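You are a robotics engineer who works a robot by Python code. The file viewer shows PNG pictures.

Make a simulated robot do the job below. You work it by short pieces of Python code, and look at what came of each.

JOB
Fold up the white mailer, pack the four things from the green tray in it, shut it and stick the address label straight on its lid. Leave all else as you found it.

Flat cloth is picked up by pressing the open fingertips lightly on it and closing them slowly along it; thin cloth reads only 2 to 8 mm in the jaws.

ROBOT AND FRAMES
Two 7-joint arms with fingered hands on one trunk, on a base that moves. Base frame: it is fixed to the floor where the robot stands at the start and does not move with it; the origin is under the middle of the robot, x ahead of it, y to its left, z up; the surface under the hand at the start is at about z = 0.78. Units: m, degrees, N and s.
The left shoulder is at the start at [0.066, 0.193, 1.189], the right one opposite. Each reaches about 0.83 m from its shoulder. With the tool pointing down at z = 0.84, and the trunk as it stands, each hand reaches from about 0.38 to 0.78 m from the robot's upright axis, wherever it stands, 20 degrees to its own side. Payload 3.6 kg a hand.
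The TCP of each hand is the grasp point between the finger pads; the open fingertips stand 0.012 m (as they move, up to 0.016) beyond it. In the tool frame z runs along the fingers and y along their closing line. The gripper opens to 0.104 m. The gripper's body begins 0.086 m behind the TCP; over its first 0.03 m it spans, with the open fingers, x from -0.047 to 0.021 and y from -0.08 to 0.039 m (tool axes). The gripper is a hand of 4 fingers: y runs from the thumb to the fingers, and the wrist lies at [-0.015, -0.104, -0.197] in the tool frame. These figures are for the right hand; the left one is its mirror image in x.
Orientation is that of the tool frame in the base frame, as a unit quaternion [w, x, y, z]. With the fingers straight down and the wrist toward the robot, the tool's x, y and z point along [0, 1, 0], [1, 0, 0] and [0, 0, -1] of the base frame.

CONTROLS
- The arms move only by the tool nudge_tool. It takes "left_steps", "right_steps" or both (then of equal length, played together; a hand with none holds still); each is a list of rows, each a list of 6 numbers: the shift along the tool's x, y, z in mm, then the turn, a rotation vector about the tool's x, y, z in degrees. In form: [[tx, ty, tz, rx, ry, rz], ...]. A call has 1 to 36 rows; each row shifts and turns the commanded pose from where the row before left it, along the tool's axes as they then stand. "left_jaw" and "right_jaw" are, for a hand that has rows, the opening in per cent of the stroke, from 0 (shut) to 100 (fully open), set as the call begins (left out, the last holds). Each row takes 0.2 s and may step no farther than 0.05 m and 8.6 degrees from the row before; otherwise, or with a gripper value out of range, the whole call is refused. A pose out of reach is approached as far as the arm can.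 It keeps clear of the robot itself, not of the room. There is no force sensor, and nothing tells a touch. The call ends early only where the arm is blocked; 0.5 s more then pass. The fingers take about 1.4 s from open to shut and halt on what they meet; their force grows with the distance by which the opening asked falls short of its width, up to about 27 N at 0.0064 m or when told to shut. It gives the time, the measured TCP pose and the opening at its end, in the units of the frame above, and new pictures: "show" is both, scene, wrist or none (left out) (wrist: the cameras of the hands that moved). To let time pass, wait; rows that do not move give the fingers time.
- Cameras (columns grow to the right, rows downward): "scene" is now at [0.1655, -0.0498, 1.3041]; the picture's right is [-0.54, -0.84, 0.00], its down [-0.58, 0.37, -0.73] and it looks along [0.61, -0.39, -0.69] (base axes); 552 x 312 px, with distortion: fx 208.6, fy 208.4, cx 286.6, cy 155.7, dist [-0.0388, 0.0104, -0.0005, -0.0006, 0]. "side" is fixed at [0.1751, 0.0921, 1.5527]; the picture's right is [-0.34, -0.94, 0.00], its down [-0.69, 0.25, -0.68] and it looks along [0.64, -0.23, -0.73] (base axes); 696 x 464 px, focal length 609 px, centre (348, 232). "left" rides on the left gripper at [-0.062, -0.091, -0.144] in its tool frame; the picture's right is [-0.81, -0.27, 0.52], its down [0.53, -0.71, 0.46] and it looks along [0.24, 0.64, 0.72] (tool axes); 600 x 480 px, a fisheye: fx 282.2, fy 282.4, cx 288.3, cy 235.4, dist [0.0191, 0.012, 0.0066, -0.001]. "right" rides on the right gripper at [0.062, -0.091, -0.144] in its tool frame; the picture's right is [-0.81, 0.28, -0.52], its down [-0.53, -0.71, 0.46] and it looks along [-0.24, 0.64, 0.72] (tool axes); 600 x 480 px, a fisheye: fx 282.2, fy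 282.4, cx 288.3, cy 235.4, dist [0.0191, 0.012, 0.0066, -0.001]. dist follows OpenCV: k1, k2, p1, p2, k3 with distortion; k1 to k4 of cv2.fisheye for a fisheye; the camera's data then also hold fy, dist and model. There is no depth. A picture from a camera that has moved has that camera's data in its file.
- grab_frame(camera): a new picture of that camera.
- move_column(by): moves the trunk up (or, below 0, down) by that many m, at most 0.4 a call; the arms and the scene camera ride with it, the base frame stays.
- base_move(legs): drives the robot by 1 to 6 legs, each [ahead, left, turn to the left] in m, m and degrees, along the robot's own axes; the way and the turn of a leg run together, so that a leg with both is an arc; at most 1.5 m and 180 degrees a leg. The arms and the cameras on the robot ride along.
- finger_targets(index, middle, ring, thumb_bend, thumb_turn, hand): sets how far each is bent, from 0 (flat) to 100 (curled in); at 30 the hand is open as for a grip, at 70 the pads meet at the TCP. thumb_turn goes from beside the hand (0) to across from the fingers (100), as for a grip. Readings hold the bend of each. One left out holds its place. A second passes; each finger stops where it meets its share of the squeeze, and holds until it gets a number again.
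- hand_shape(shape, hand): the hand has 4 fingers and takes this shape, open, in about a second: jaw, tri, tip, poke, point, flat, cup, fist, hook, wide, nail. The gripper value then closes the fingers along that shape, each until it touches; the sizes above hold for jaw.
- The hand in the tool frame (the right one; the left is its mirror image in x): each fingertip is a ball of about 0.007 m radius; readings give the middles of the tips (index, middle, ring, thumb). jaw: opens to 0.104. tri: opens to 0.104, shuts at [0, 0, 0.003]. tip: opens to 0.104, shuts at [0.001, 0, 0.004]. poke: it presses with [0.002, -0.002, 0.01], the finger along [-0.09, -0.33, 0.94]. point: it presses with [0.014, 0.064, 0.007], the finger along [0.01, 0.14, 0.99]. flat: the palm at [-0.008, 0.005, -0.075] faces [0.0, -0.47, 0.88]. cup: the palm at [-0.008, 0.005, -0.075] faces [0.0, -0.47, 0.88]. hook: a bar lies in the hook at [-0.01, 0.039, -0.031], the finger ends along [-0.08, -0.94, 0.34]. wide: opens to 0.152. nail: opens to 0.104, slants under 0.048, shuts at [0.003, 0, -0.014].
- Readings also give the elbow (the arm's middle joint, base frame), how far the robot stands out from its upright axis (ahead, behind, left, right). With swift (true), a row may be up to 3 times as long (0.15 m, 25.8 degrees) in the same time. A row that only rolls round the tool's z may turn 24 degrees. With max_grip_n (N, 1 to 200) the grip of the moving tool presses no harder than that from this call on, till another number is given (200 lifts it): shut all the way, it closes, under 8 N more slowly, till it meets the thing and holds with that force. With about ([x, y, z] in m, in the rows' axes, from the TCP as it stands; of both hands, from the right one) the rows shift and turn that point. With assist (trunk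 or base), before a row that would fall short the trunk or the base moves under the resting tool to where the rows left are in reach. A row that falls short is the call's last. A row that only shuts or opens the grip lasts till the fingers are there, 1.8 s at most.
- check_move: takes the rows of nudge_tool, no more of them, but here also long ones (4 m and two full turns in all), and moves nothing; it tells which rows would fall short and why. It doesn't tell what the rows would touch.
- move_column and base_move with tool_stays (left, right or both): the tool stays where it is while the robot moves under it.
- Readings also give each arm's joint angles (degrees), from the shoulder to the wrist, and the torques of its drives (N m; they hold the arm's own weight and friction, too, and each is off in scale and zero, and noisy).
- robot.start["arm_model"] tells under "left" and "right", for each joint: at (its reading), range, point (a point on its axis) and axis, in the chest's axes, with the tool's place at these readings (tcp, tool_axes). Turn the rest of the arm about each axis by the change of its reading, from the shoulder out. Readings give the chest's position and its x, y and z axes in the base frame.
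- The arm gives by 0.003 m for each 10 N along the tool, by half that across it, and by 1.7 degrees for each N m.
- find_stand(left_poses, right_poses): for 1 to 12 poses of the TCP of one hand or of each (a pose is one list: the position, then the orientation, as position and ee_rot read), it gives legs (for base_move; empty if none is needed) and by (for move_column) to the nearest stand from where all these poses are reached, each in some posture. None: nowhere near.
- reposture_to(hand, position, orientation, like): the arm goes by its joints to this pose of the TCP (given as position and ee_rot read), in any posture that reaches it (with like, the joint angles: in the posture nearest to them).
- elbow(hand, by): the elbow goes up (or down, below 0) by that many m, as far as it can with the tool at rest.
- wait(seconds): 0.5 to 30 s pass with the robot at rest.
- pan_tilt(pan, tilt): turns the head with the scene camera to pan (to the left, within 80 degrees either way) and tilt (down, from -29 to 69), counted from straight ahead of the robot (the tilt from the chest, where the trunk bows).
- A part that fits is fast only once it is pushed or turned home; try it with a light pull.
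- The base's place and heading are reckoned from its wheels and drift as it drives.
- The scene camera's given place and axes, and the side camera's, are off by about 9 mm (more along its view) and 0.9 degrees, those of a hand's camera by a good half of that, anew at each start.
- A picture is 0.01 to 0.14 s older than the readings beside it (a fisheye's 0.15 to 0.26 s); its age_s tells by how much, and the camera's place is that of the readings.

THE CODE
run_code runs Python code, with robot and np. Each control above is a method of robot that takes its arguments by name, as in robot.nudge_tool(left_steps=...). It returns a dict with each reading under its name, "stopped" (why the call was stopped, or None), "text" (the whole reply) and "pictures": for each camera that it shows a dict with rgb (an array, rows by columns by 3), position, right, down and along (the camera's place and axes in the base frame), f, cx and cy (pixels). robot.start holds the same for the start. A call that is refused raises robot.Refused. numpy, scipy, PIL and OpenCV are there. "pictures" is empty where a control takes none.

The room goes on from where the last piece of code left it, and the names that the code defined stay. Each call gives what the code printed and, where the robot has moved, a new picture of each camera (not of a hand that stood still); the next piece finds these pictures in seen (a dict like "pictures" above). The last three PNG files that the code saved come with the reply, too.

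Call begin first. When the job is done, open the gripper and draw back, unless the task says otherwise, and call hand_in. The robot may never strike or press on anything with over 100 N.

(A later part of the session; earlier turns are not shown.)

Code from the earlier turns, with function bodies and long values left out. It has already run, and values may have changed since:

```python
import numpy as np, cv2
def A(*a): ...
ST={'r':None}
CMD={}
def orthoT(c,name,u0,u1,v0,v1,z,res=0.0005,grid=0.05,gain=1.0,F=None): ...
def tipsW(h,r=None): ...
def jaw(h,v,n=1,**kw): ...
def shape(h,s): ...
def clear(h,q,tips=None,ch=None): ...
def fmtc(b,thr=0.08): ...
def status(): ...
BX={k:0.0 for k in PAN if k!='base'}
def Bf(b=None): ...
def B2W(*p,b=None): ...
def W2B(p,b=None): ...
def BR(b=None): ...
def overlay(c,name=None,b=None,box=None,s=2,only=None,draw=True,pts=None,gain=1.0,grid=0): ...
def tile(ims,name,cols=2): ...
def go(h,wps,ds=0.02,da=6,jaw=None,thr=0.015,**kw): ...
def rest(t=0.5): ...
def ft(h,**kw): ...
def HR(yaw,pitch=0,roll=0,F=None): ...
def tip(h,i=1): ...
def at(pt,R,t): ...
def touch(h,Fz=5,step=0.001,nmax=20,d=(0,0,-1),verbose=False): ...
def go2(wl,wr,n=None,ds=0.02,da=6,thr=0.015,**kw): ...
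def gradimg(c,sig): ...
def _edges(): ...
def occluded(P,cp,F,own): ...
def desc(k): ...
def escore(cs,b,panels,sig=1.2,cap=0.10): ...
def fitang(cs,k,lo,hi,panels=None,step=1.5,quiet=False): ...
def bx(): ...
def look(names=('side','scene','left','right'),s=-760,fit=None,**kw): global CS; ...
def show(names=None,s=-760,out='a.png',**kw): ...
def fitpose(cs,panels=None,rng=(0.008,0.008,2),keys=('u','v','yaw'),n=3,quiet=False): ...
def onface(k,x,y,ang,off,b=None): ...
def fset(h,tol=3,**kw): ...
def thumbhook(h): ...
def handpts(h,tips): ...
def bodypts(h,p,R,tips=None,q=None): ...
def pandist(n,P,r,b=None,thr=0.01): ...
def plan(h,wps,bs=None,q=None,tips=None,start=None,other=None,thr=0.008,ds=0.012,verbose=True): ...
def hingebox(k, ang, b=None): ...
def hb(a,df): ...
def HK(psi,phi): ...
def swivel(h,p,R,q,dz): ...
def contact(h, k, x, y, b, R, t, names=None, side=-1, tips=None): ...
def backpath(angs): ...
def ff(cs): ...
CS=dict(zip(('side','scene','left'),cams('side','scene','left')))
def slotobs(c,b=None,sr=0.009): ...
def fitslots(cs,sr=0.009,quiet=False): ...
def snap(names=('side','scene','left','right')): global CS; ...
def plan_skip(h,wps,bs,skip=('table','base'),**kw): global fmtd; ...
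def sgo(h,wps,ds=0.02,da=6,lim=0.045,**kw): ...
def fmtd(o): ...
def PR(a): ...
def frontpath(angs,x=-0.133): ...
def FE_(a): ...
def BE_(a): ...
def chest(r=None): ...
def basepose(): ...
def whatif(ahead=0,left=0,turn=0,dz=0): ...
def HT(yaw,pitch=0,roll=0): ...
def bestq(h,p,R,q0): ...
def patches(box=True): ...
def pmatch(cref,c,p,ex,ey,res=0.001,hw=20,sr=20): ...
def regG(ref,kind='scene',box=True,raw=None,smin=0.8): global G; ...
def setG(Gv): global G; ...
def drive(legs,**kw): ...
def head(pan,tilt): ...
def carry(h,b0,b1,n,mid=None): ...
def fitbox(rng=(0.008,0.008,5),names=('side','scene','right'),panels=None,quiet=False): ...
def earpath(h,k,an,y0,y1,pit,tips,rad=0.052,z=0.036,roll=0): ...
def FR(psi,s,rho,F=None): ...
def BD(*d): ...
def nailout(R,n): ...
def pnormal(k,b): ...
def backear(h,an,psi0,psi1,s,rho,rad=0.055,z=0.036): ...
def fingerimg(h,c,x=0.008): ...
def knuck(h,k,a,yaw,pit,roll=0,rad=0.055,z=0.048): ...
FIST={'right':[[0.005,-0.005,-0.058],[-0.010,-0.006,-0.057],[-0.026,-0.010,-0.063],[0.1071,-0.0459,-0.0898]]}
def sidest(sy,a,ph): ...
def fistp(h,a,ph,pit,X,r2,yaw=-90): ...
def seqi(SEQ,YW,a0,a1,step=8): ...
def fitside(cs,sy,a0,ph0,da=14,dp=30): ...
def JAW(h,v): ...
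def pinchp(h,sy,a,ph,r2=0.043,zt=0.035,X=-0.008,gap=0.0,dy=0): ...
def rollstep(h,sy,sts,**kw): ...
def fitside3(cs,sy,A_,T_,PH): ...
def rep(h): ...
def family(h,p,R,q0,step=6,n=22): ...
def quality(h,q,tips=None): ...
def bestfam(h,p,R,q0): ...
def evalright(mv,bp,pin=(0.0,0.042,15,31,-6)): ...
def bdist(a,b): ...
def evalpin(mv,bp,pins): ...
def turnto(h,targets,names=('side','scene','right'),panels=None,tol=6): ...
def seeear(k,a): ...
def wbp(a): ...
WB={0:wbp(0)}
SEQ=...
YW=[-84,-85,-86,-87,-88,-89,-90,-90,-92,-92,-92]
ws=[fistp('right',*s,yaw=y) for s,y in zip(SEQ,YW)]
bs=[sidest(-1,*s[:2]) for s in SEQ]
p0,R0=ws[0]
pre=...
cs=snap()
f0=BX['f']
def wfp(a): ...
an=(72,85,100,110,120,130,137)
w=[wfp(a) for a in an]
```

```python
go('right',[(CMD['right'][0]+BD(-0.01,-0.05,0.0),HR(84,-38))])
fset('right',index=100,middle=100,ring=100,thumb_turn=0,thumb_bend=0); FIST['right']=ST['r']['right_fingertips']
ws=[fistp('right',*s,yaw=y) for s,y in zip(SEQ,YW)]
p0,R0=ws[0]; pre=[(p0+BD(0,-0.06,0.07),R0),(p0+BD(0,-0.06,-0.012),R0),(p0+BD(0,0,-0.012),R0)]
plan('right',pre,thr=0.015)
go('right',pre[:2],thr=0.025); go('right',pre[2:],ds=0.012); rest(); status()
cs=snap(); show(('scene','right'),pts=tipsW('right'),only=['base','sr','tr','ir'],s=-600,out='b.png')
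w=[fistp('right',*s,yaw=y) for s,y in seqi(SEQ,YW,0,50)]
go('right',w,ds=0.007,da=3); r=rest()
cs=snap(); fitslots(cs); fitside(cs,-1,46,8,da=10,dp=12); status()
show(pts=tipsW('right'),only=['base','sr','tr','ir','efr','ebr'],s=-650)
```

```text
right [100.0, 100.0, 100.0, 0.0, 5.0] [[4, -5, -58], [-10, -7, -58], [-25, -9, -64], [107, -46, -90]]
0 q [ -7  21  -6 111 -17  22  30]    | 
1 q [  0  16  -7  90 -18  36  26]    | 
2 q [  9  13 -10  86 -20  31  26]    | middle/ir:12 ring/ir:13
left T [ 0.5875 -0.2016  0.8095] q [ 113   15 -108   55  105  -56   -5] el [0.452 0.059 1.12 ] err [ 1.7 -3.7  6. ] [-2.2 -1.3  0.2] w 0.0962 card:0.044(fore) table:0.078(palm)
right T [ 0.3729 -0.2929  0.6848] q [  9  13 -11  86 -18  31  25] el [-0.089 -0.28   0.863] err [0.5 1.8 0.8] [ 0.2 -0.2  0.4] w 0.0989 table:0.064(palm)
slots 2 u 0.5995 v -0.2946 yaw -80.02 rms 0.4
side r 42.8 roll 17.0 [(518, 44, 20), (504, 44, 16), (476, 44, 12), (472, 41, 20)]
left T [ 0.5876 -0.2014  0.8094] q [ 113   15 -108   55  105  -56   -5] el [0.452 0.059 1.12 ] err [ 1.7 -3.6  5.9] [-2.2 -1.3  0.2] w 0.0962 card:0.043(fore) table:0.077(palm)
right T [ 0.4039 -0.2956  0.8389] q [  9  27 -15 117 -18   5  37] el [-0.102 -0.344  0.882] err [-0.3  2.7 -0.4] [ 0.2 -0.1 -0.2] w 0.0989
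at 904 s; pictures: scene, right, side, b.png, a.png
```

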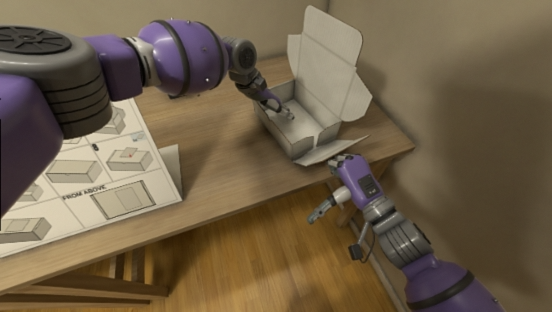

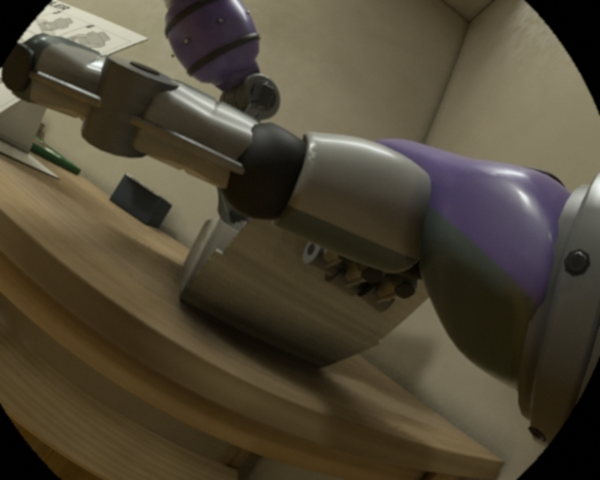

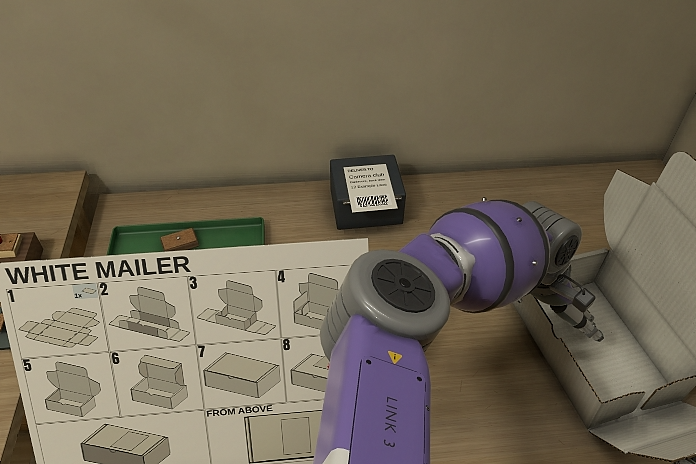

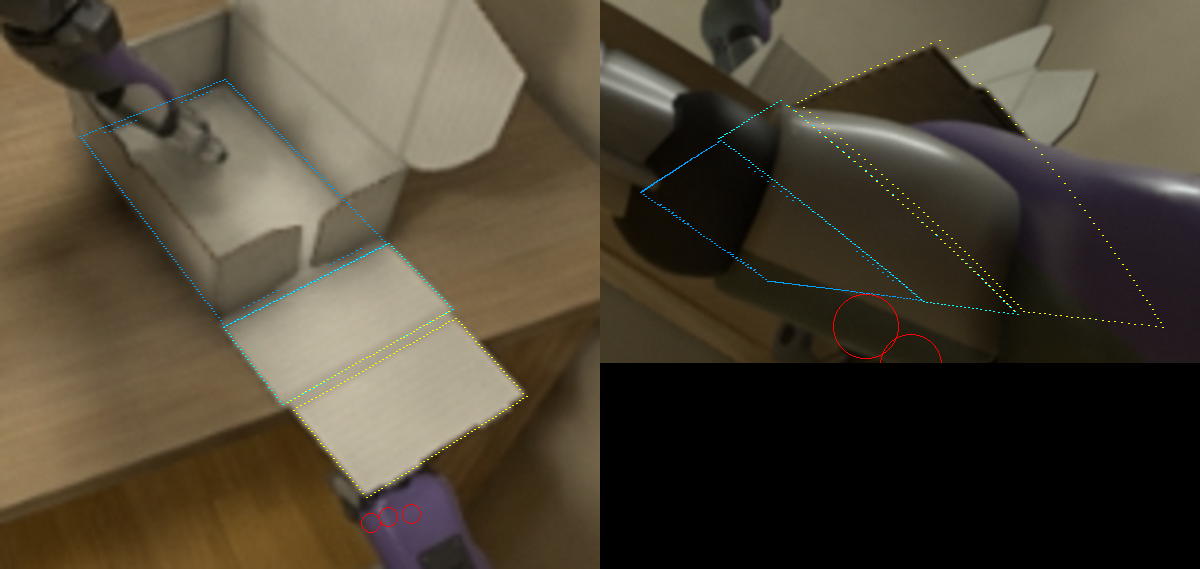

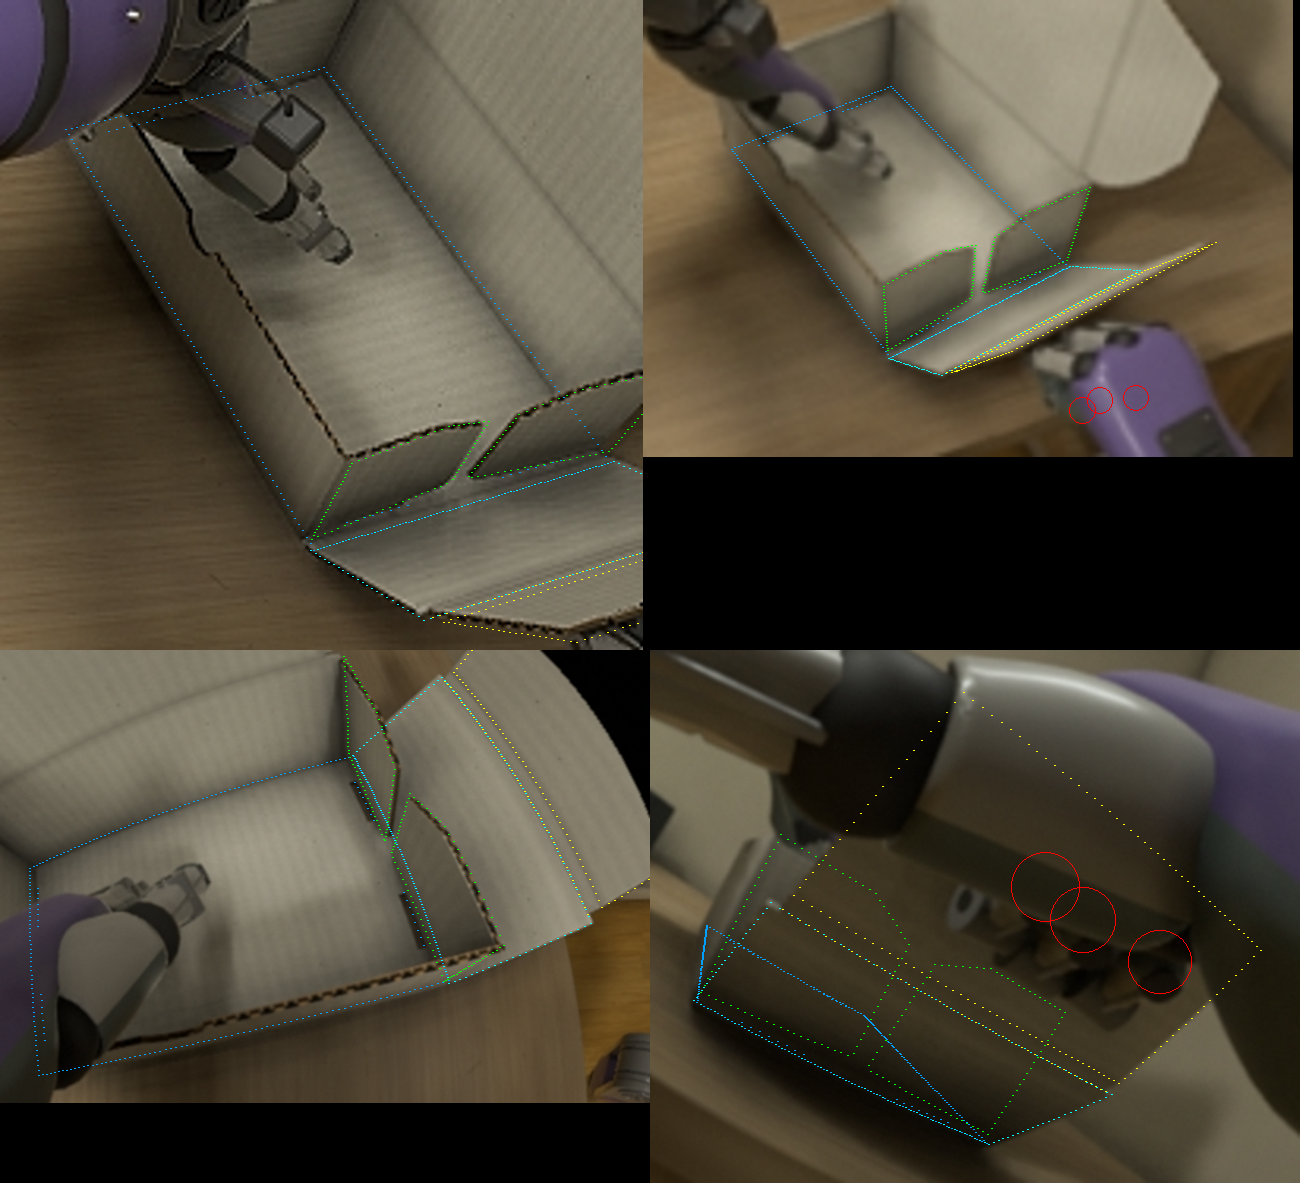

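```python
w=[fistp('right',*s,yaw=y) for s,y in seqi(SEQ,YW,55,125)]
go('right',w,ds=0.007,da=3); r=rest()
cs=snap(); fitslots(cs); fitside(cs,-1,86,40)
show(('side','left'),pts=tipsW('right'),only=['base','sr','tr','ir'],s=-600,out='b.png')
if BX['sr']>84:
    w=[fistp('right',*s,yaw=y) for s,y in seqi(SEQ,YW,130,190)]
    go('right',w,ds=0.006,da=3); r=rest()
    cs=snap(); fitside(cs,-1,86,95)
status()
show(pts=tipsW('right'),only=['base','sr','tr','ir'],s=-650)
```

```text
slots 2 u 0.6006 v -0.2937 yaw -79.68 rms 0.3
side r 90.2 roll 32.5 [(471, 90, 34), (464, 92, 30), (448, 90, 38), (447, 92, 34)]
side r 87.0 roll 98.5 [(427, 87, 97), (419, 87, 101), (414, 90, 97), (407, 90, 101)]
left T [ 0.5874 -0.2015  0.8094] q [ 113   15 -108   55  105  -56   -5] el [0.452 0.059 1.12 ] err [ 1.6 -3.7  5.9] [-2.2 -1.3  0.2] w 0.0962 card:0.043(fore) table:0.077(palm)
right T [ 0.5251 -0.294   0.83  ] q [ 76  36 -59 100  41 -56  24] el [ 0.146 -0.47   0.988] err [0.3 1.8 1.5] [ 0.3 -0.5  0. ] w 0.0978
at 914 s; pictures: scene, right, side, b.png, a.png
```

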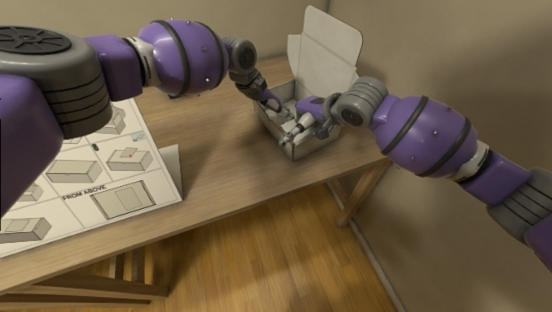

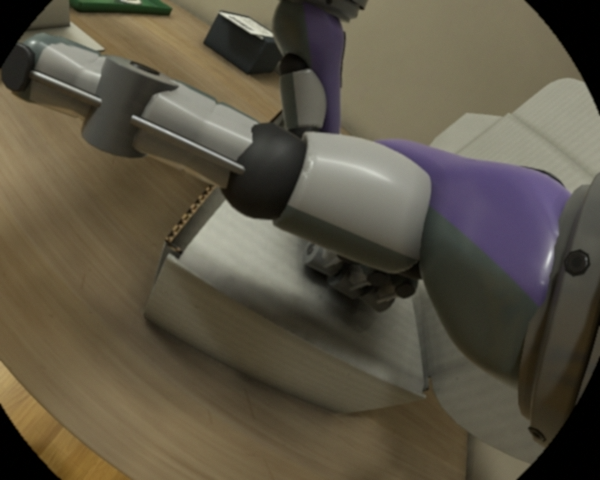

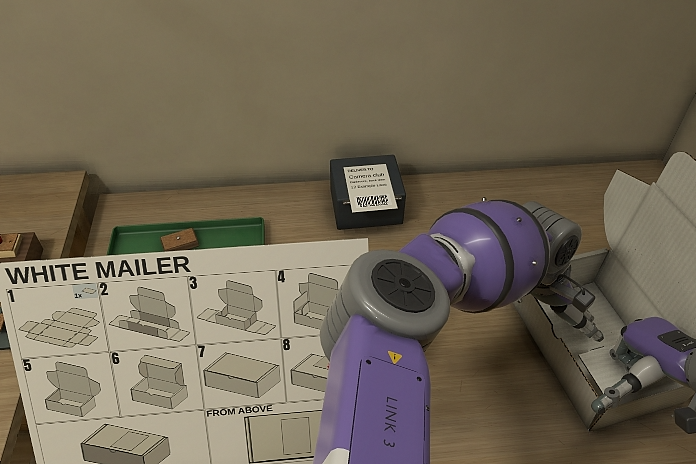

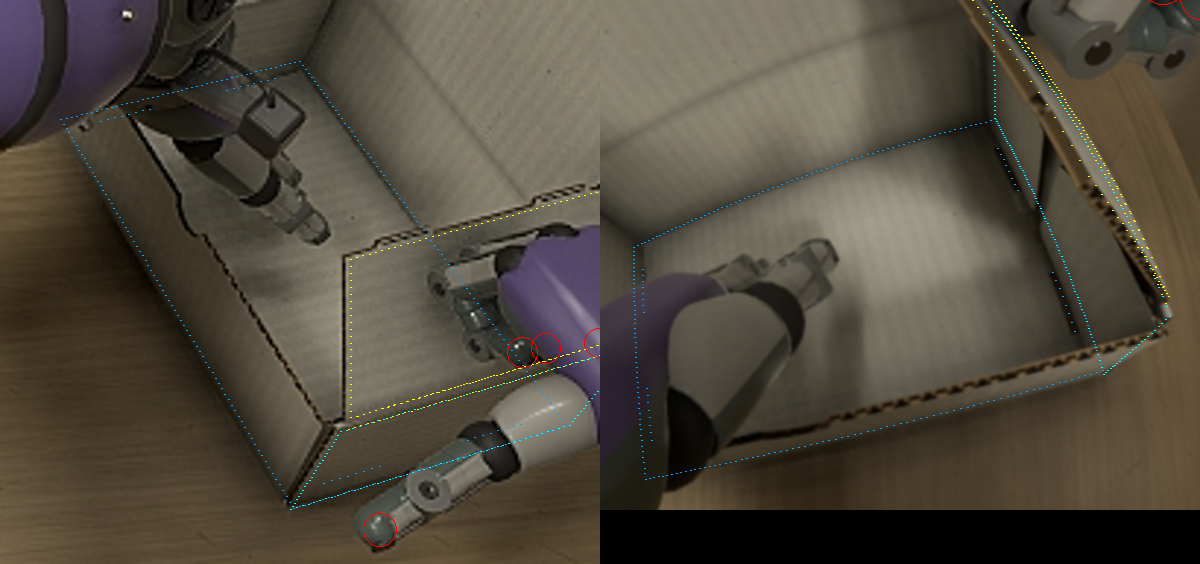

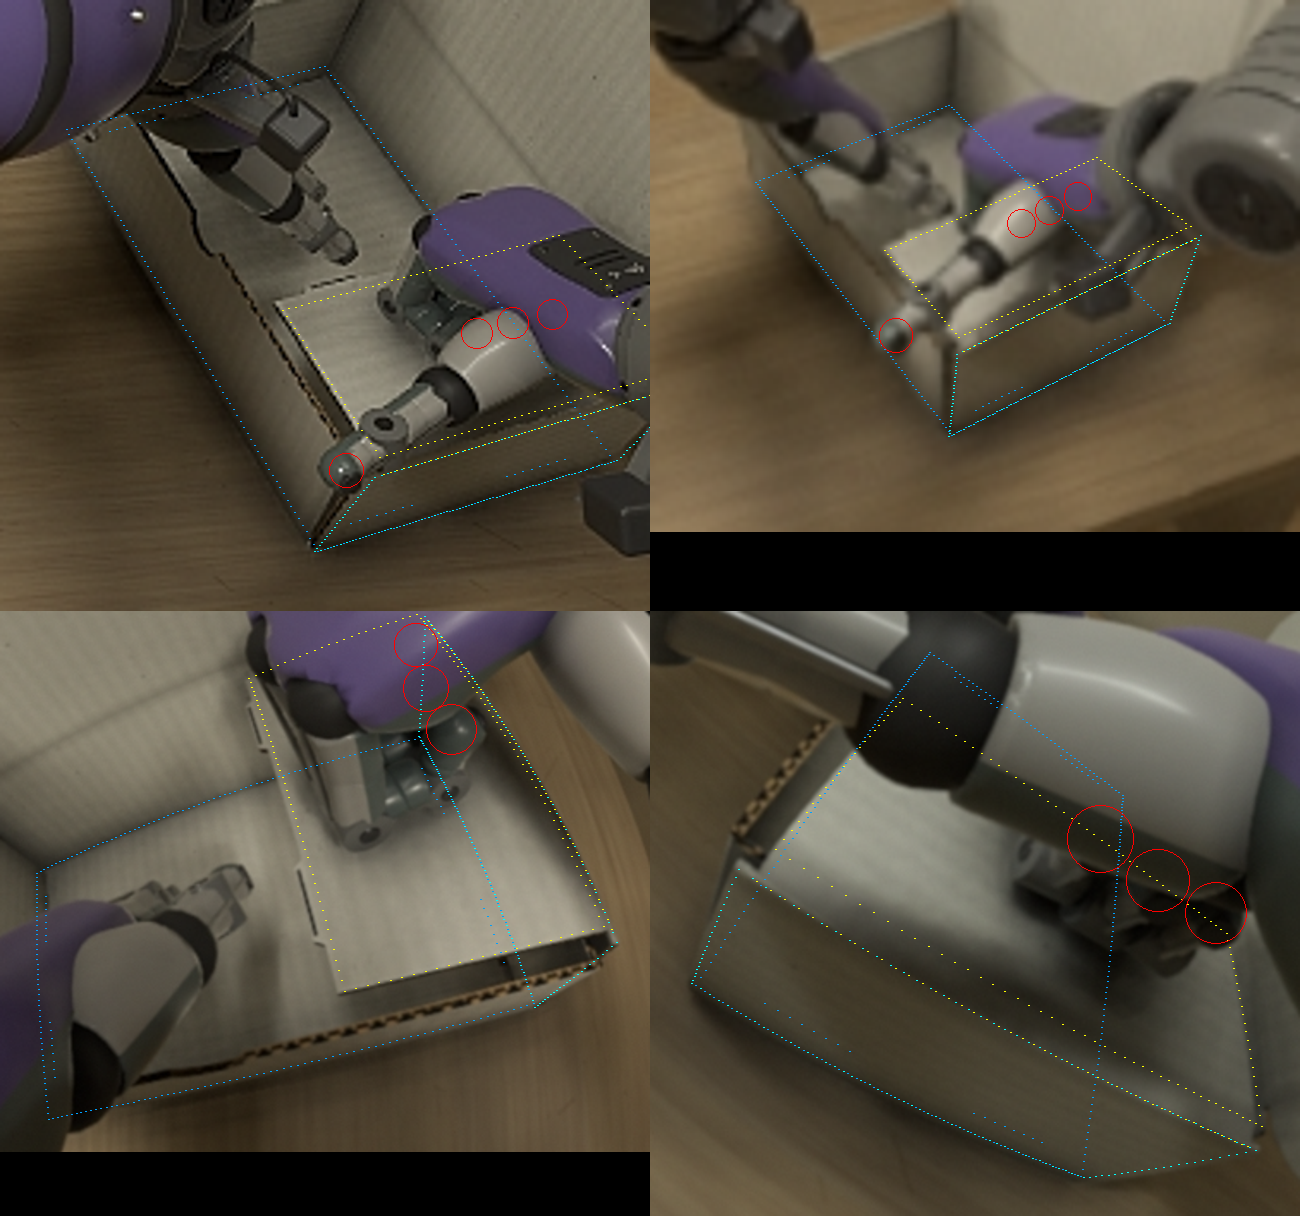

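```python
w2=[fistp('right',*s,yaw=y) for s,y in seqi(SEQ,YW,197,218,step=7)]
go('right',w2,ds=0.005,da=3); r=rest()
cs=snap(); fitside(cs,-1,84,122,dp=20)
back=[fistp('right',a,ph,pit,-0.004,0.052,yaw=y) for a,ph,pit,y in ((88,110,-3,-92),(82,95,-10,-91),(72,85,-18,-90),(62,75,-28,-89),(52,62,-38,-88))]
back.append((back[-1][0]+BD(0,-0.035,0.005),None))
go('right',back,ds=0.01,da=4); rest()
cs=snap(); fitslots(cs); fitside(cs,-1,64,72,da=14,dp=20); status()
a0,ph0=BX['sr'],BX['tr']*2
p0,R0,v0,pit0=pinchp('right',-1,a0,ph0); print(v0,pit0)
pre=[(p0-R0[:,2]*0.075+A(0,0,0.03),HR(90,-60)),(p0-R0[:,2]*0.05+A(0,0,0.008),R0),(p0+A(0,0,0.006),R0)]
q=plan('right',pre[:1],thr=0.012); q=plan('right',pre[1:],q=q,start=pre[0],tips=JAW('right',86),thr=0.012)
for a,ph in [(78,72),(90,80),(90,110),(90,140),(90,166)]:
    p,R,v,pit=pinchp('right',-1,a,ph); q,e=bestq('right',p,R,q); print(a,ph,round(v),round(pit),q.round(0),round(e,1),fmtc(clear('right',q)))
show(pts=tipsW('right'),only=['base','sr','tr','ir'],s=-650)
```

```text
side r 88.2 roll 119.5 [(469, 88, 118), (467, 88, 122), (462, 88, 114), (458, 88, 126)]
slots: too few 0
side r 66.8 roll 69.5 [(628, 68, 68), (612, 68, 72), (609, 68, 64), (593, 68, 60)]
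left T [ 0.5874 -0.2015  0.8093] q [ 113   15 -108   55  105  -56   -5] el [0.452 0.059 1.12 ] err [ 1.6 -3.7  5.8] [-2.2 -1.3  0.2] w 0.0962 card:0.045(fore) table:0.077(palm)
right T [ 0.4175 -0.3104  0.8685] q [ 32  54 -35 129  -4 -28  51] el [-0.04  -0.479  0.96 ] err [-0.3  1.6  0.4] [ 0.2 -0.3  0.2] w 0.0978 wallR:0.072(upper)
67.75327326035031 -76.92128560903201
0 q [  9  37 -10 125 -24   5  54]    | 
0 q [ 14  15  -5 103 -25  35  43]    | 
1 q [ 22  12  -8  94 -26  36  41]    | thumb_tip/sr:4 index_tip/ir:9 middle_tip/ir:9
78 72 67 -64 [ 25.  22. -16. 102. -30.  15.  50.] 0.0 table:0.067(palm)
90 80 65 -48 [ 41.  41. -40. 109. -23. -13.  62.] 0.0 
90 110 53 -32 [ 65.  49. -63. 112.   1. -30.  58.] 0.0 wallR:0.056(upper)
90 140 37 -16 [ 83.  48. -77. 110.  27. -42.  47.] 0.0 wallR:0.046(upper)
90 166 21 -1 [ 93.  43. -82. 104.  47. -53.  38.] 0.0 wallR:0.053(upper)
at 921 s; pictures: scene, right, side, a.png
```

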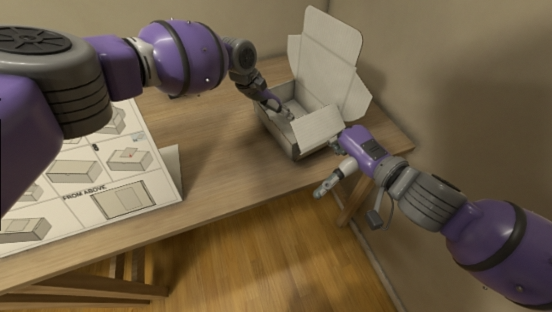

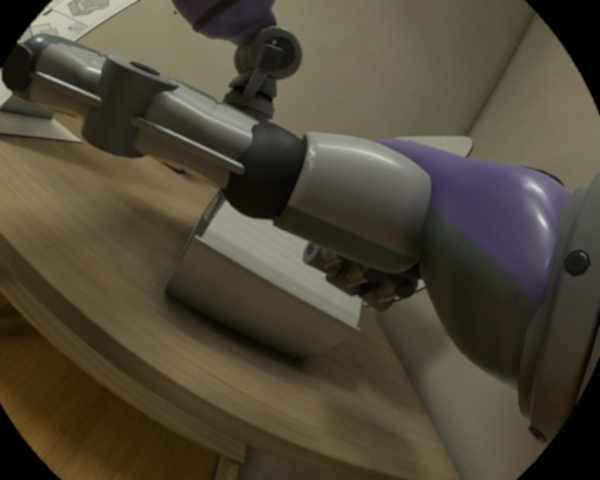

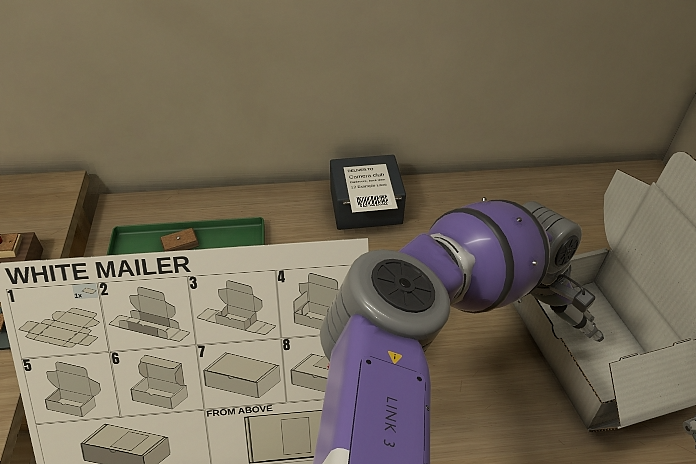

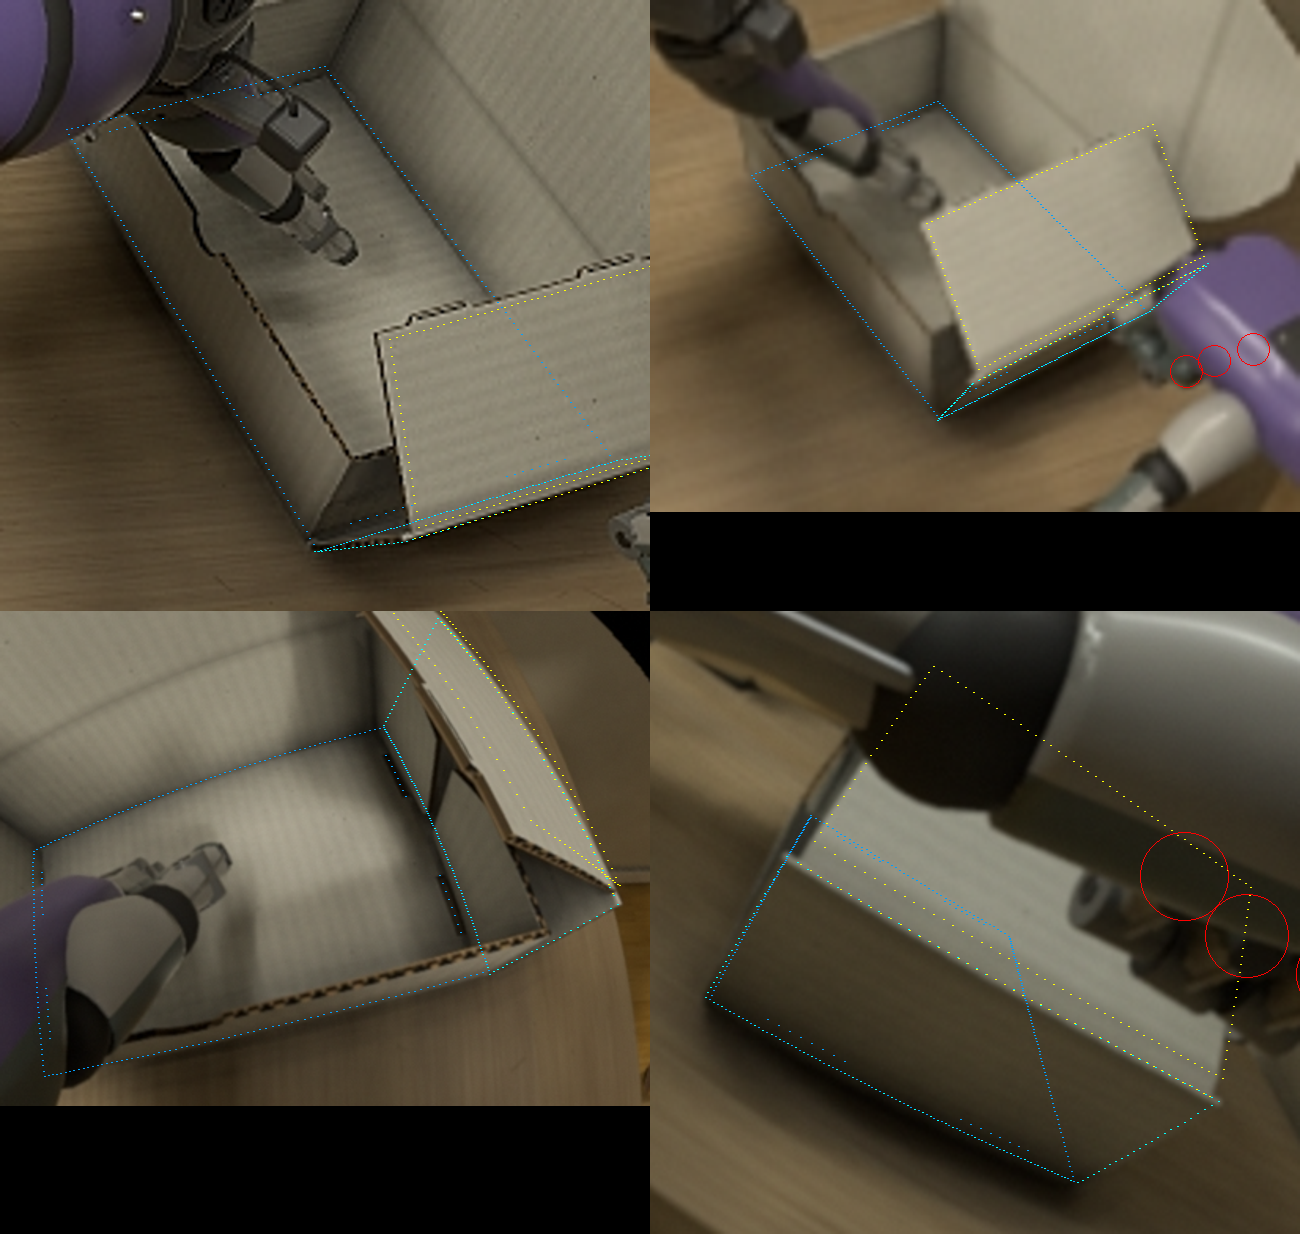

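```python
go('right',pre[:1]); shape('right','jaw'); jaw('right',86,max_grip_n=200); rest()
go('right',pre[1:],ds=0.012); rest(); print(W2B(tipsW('right')).round(4).tolist())
cs=snap(); show(('scene','right'),pts=tipsW('right'),only=['base','sr','tr','ir'],s=-600,out='b.png')
rollstep('right',-1,[(a0,ph0),(74,71),(82,75),(88,80),(91,90)]); status()
cs=snap(); fitside(cs,-1,88,90,da=10,dp=16)
if BX['sr']>84:
    rollstep('right',-1,[(91,100),(91,110),(91,120),(91,130)]); status()
    cs=snap(); fitside(cs,-1,88,125,da=10,dp=16)
    if BX['sr']>84 and clear('right',ST['r']['right_joint angles'])['wallR'][0]>0.035:
        rollstep('right',-1,[(90.5,140),(90.5,150)],r2=0.042); cs=snap(); fitside(cs,-1,88,145,da=6,dp=16)
show(pts=tipsW('right'),only=['base','sr','tr','ir'],s=-650)
```

```text
[[-0.0154, -0.1188, 0.1259], [0.0011, -0.1179, 0.1252], [0.018, -0.1222, 0.1263], [-0.0091, -0.1437, 0.0237]]
jaw cmd 63.8 mm read 0.0566 tips B [[-0.0157, -0.0727, 0.0868], [0.0008, -0.0717, 0.0862], [0.0172, -0.0772, 0.088], [-0.0108, -0.1258, 0.0397]]
left T [ 0.5874 -0.2014  0.8093] q [ 113   15 -108   54  105  -56   -5] el [0.452 0.059 1.12 ] err [ 1.5 -3.6  5.8] [-2.  -1.3  0.3] w 0.0962 card:0.045(fore) table:0.077(palm)
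right T [ 0.4999 -0.3018  0.849 ] q [ 49  44 -47 111 -12 -20  58] el [ 0.032 -0.47   0.94 ] err [-1.7  1.8  1.9] [ 0.3 -0.3 -0.3] w 0.0566 
side r 88.7 roll 90.0 [(449, 88, 90), (447, 90, 86), (438, 88, 86), (436, 90, 90)]
jaw cmd 44.3 mm read 0.0428 tips B [[-0.0153, -0.0714, 0.0561], [0.0021, -0.0704, 0.0569], [0.0172, -0.0738, 0.0584], [-0.0092, -0.1247, 0.0362]]
left T [ 0.5875 -0.2016  0.8093] q [ 113   15 -108   55  105  -56   -5] el [0.448 0.058 1.12 ] err [ 1.7 -3.7  5.8] [-2.  -1.3  0.3] w 0.0962 card:0.044(fore) table:0.077(palm)
right T [ 0.5019 -0.3027  0.8326] q [ 75  48 -69 110  21 -39  46] el [ 0.093 -0.503  1.007] err [0.6 0.9 0.8] [ 0.4 -0.4 -0.1] w 0.0428 wallR:0.053(upper)
side r 86.2 roll 123.5 [(358, 86, 125), (358, 88, 117), (356, 88, 121), (354, 88, 109)]
jaw cmd 31.8 mm read 0.0305 tips B [[-0.0152, -0.0818, 0.0447], [0.002, -0.0828, 0.0453], [0.0178, -0.0811, 0.0492], [-0.0093, -0.125, 0.0386]]
side r 89.5 roll 129.0 [(391, 90, 129), (389, 90, 141), (389, 90, 137), (380, 90, 157)]
at 941 s; pictures: scene, right, side, b.png, a.png
```

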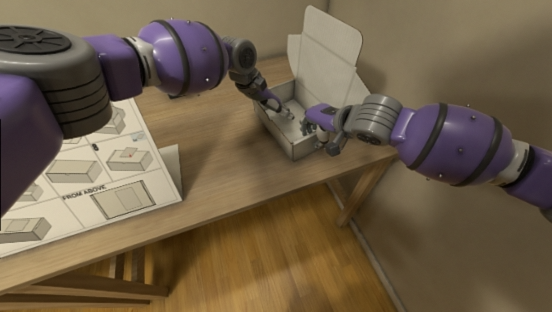

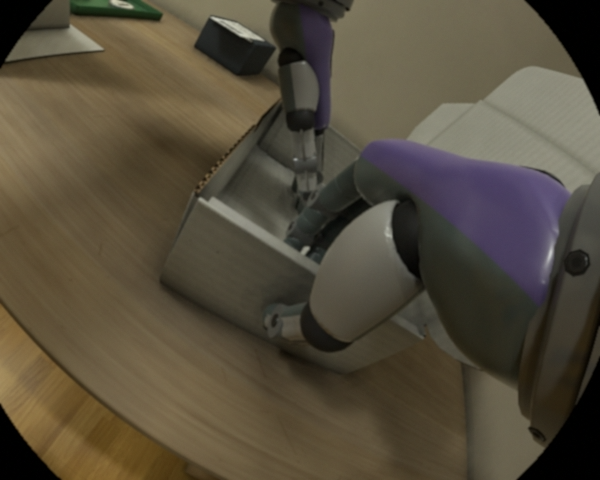

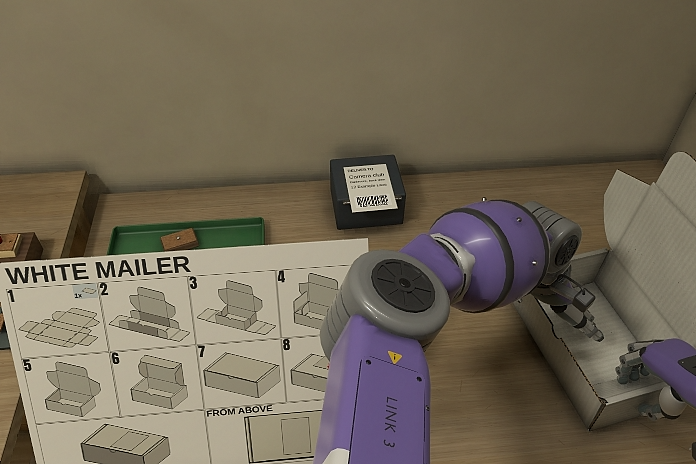

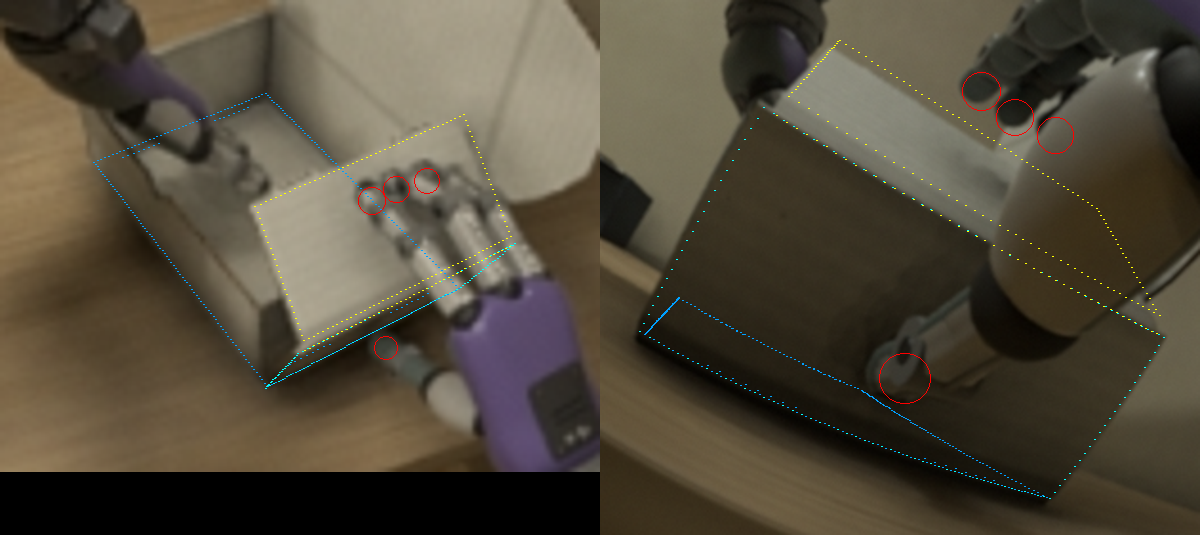

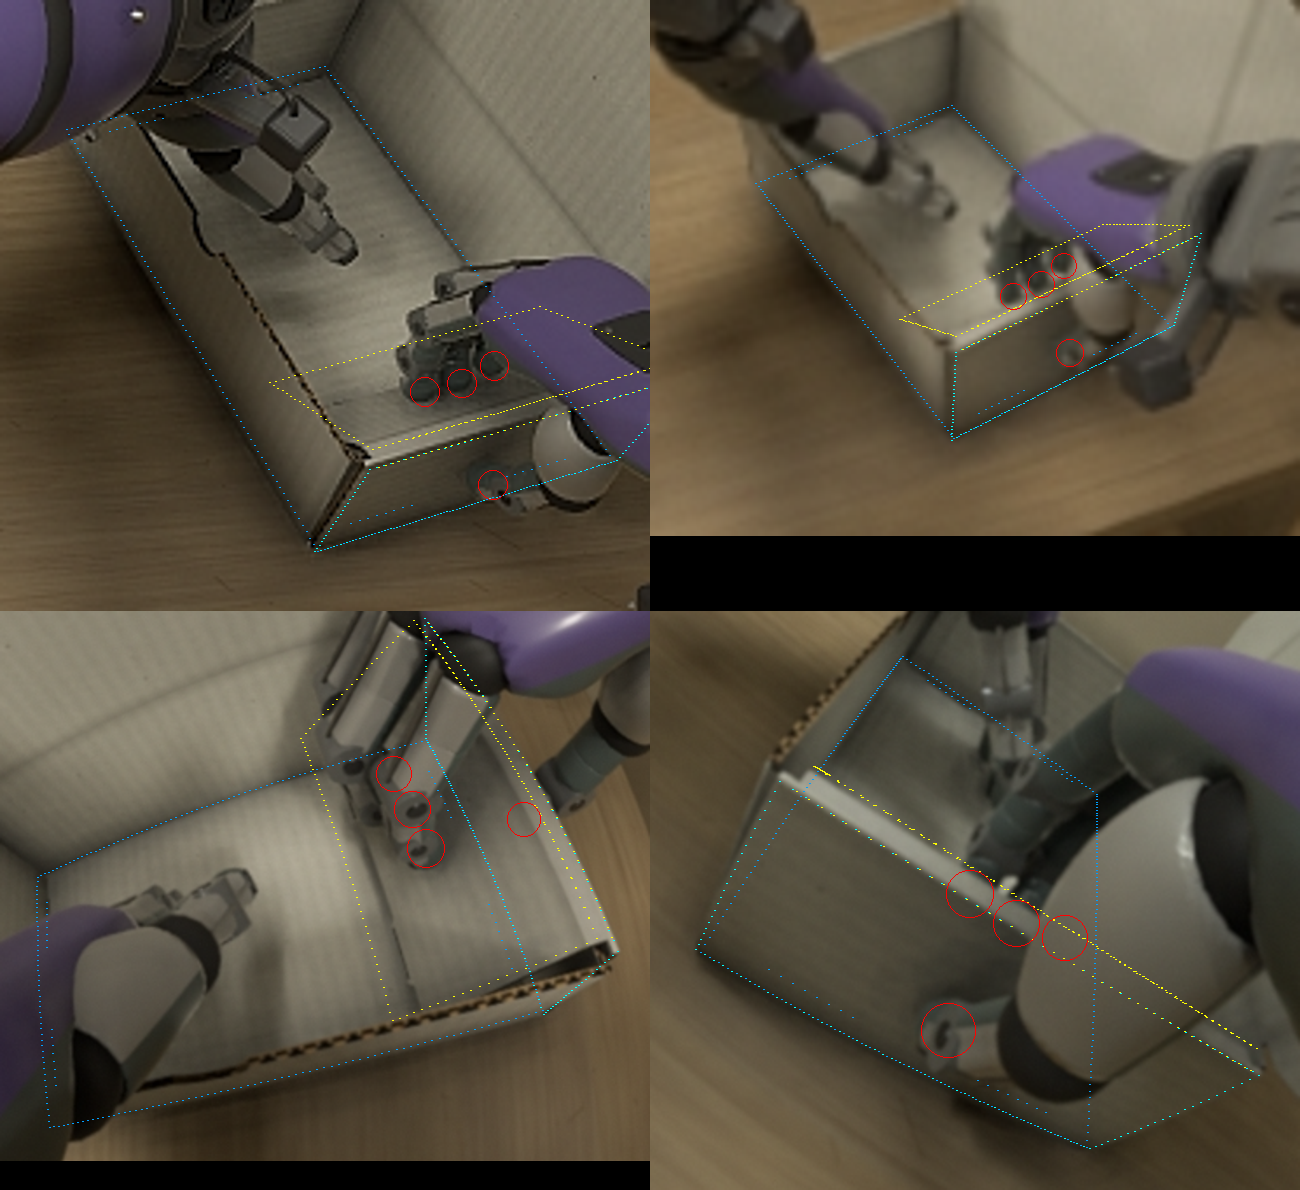

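```python
rollstep('right',-1,[(90.5,158)],r2=0.041,zt=0.036); rep('right')
rollstep('right',-1,[(90.5,166)],r2=0.039,zt=0.036); rep('right'); print(W2B(CMD['right'][0]))
pc=B2W(-0.008,-0.1105,0.040)
go('right',[(pc,HR(90,-7))],ds=0.002,da=2,jaw=10,thr=0.004); rest(); rep('right')
jaw('right',0,n=3); rest(); rep('right')
for pit,dz in ((-11,0.001),(-15,0.002),(-19,0.003)):
    if ST['r']['right_width']<0.0128: break
    go('right',[(pc+A(0,0,dz),HR(90,pit))],ds=0.002,da=2,thr=0.004); rest(); rep('right')
BX.update(sidest(-1,90,180)); cs=snap(); status(); o,R=Bf()
tile([orthoT(CS['left'],None,-0.085,0.085,-0.15,-0.04,0.0,res=0.00025,grid=0.02,gain=1.5,F=(o,R)),overlay(CS['left'],None,s=-680,only=['sr','tr','ir'],draw=False,gain=1.4),overlay(CS['side'],None,s=-600,only=['sr','tr','ir'],draw=False,gain=1.3)],'a.png',3)
```

```text
jaw cmd 26.2 mm read 0.0275 tips B [[-0.0157, -0.083, 0.0419], [0.0006, -0.0838, 0.0417], [0.0168, -0.081, 0.0456], [-0.0097, -0.1239, 0.0389]]
w 0.0275 fing Y,z -0.0826 0.0418 thumb [-0.1239  0.0389] errB [-2.3  1.2  1.7]
jaw cmd 20.7 mm read 0.0216 tips B [[-0.0154, -0.0903, 0.0399], [0.0007, -0.0891, 0.0401], [0.017, -0.089, 0.0439], [-0.0099, -0.1214, 0.0385]]
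w 0.0216 fing Y,z -0.0895 0.04 thumb [-0.1214  0.0385] errB [-2.2  1.7  1.3]
[-0.008  -0.1089  0.0411]
w 0.0166 fing Y,z -0.094 0.0414 thumb [-0.1216  0.0396] errB [-1.2  0.3  3.3]
w 0.0168 fing Y,z -0.094 0.0414 thumb [-0.1216  0.0396] errB [-1.2  0.3  3.3]
w 0.0168 fing Y,z -0.0935 0.0411 thumb [-0.1216  0.0373] errB [-1.8  0.1  0.7]
w 0.0159 fing Y,z -0.0968 0.0426 thumb [-0.1216  0.0378] errB [-1.4 -1.2 -0.3]
w 0.0148 fing Y,z -0.0991 0.0439 thumb [-0.121   0.0383] errB [-2.1 -1.3 -0.6]
left T [ 0.5888 -0.2015  0.809 ] q [ 113   15 -109   55  105  -56   -5] el [0.449 0.06  1.122] err [ 3.  -3.6  5.5] [-2.  -1.4  0.4] w 0.0962 card:0.043(fore) table:0.078(palm)
right T [ 0.4887 -0.3038  0.8254] q [ 75  49 -70 112  23 -40  47] el [ 0.093 -0.507  1.008] err [-1.7  1.8 -0.6] [ 0.2  0.4 -0.2] w 0.0148 wallR:0.050(upper)
at 952 s; pictures: scene, right, side, a.png
```

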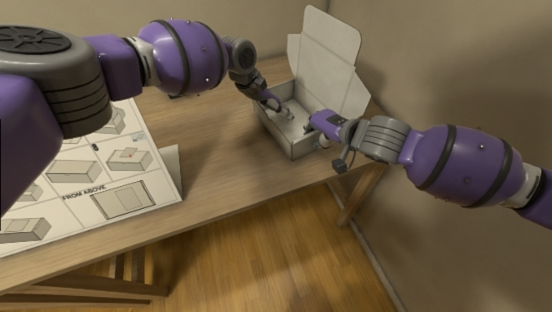

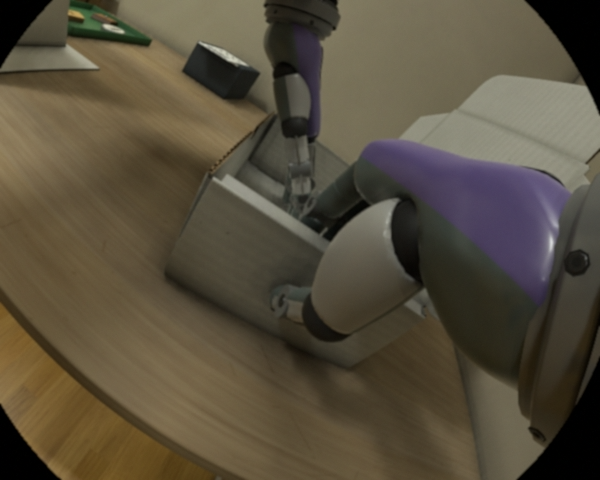

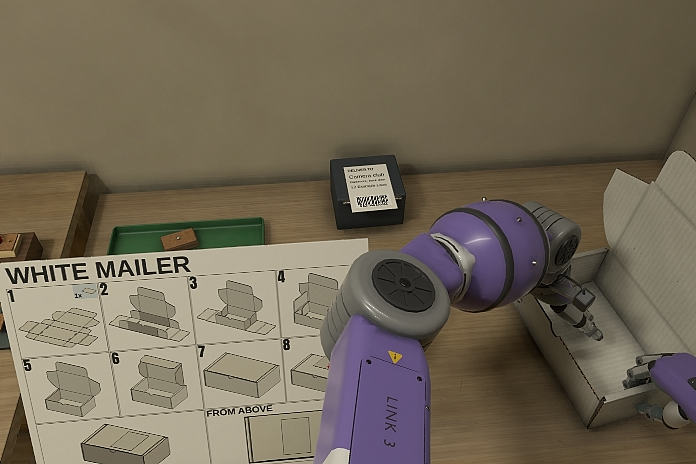

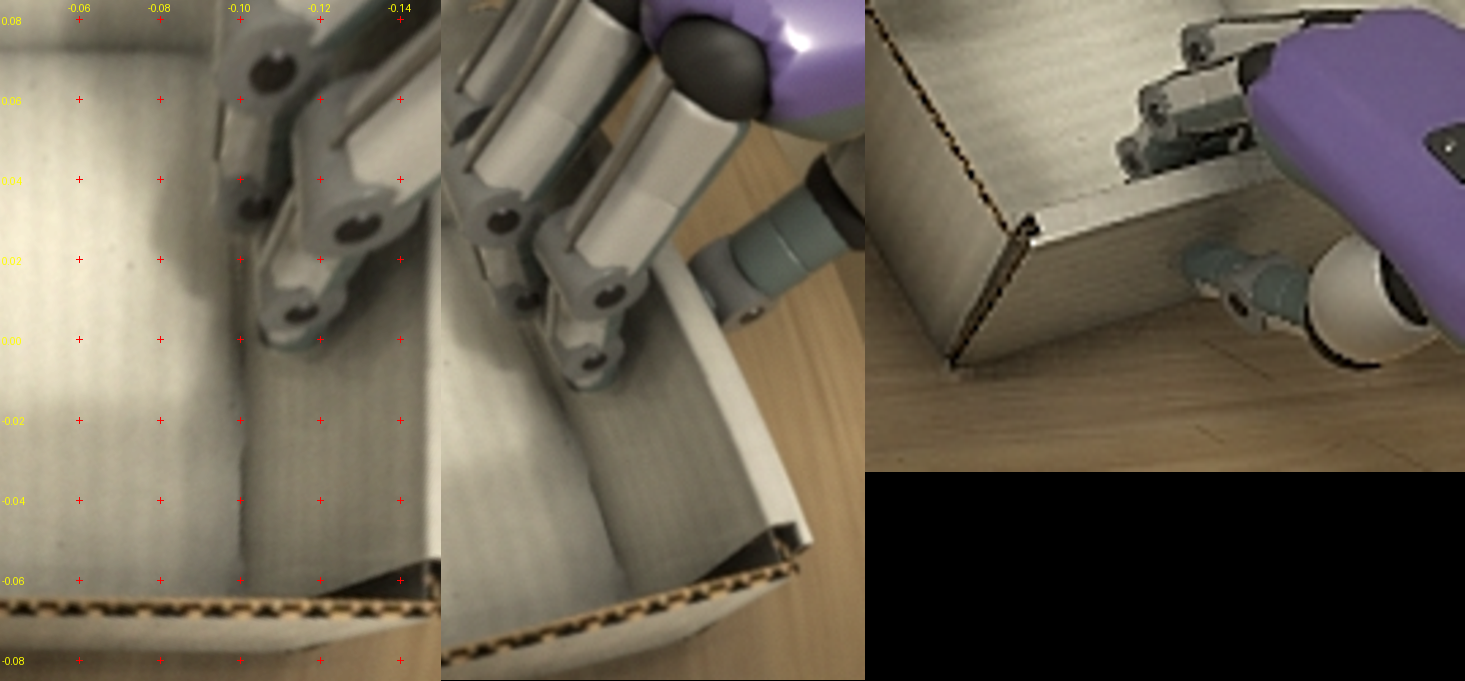

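```python
for pit,dz,dy in ((-22,0.004,-0.001),(-25,0.0045,-0.002),(-28,0.005,-0.003)):
    go('right',[(pc+BD(0,dy,dz),HR(90,pit))],ds=0.002,da=2,thr=0.004); rest(); rep('right')
    if ST['r']['right_width']<0.0125: break
cs=snap(); o,R=Bf()
tile([orthoT(CS['left'],None,-0.085,0.085,-0.15,-0.04,0.0,res=0.00025,grid=0.02,gain=1.5,F=(o,R)),overlay(CS['left'],None,s=-680,only=['sr','tr','ir'],draw=False,gain=1.4),overlay(CS['side'],None,s=-600,only=['sr','tr','ir'],draw=False,gain=1.3)],'a.png',3)
```

```text
w 0.0117 fing Y,z -0.1018 0.0448 thumb [-0.1208  0.0389] errB [-2.5 -1.7 -0.6]
at 953 s; pictures: scene, right, side, a.png
```

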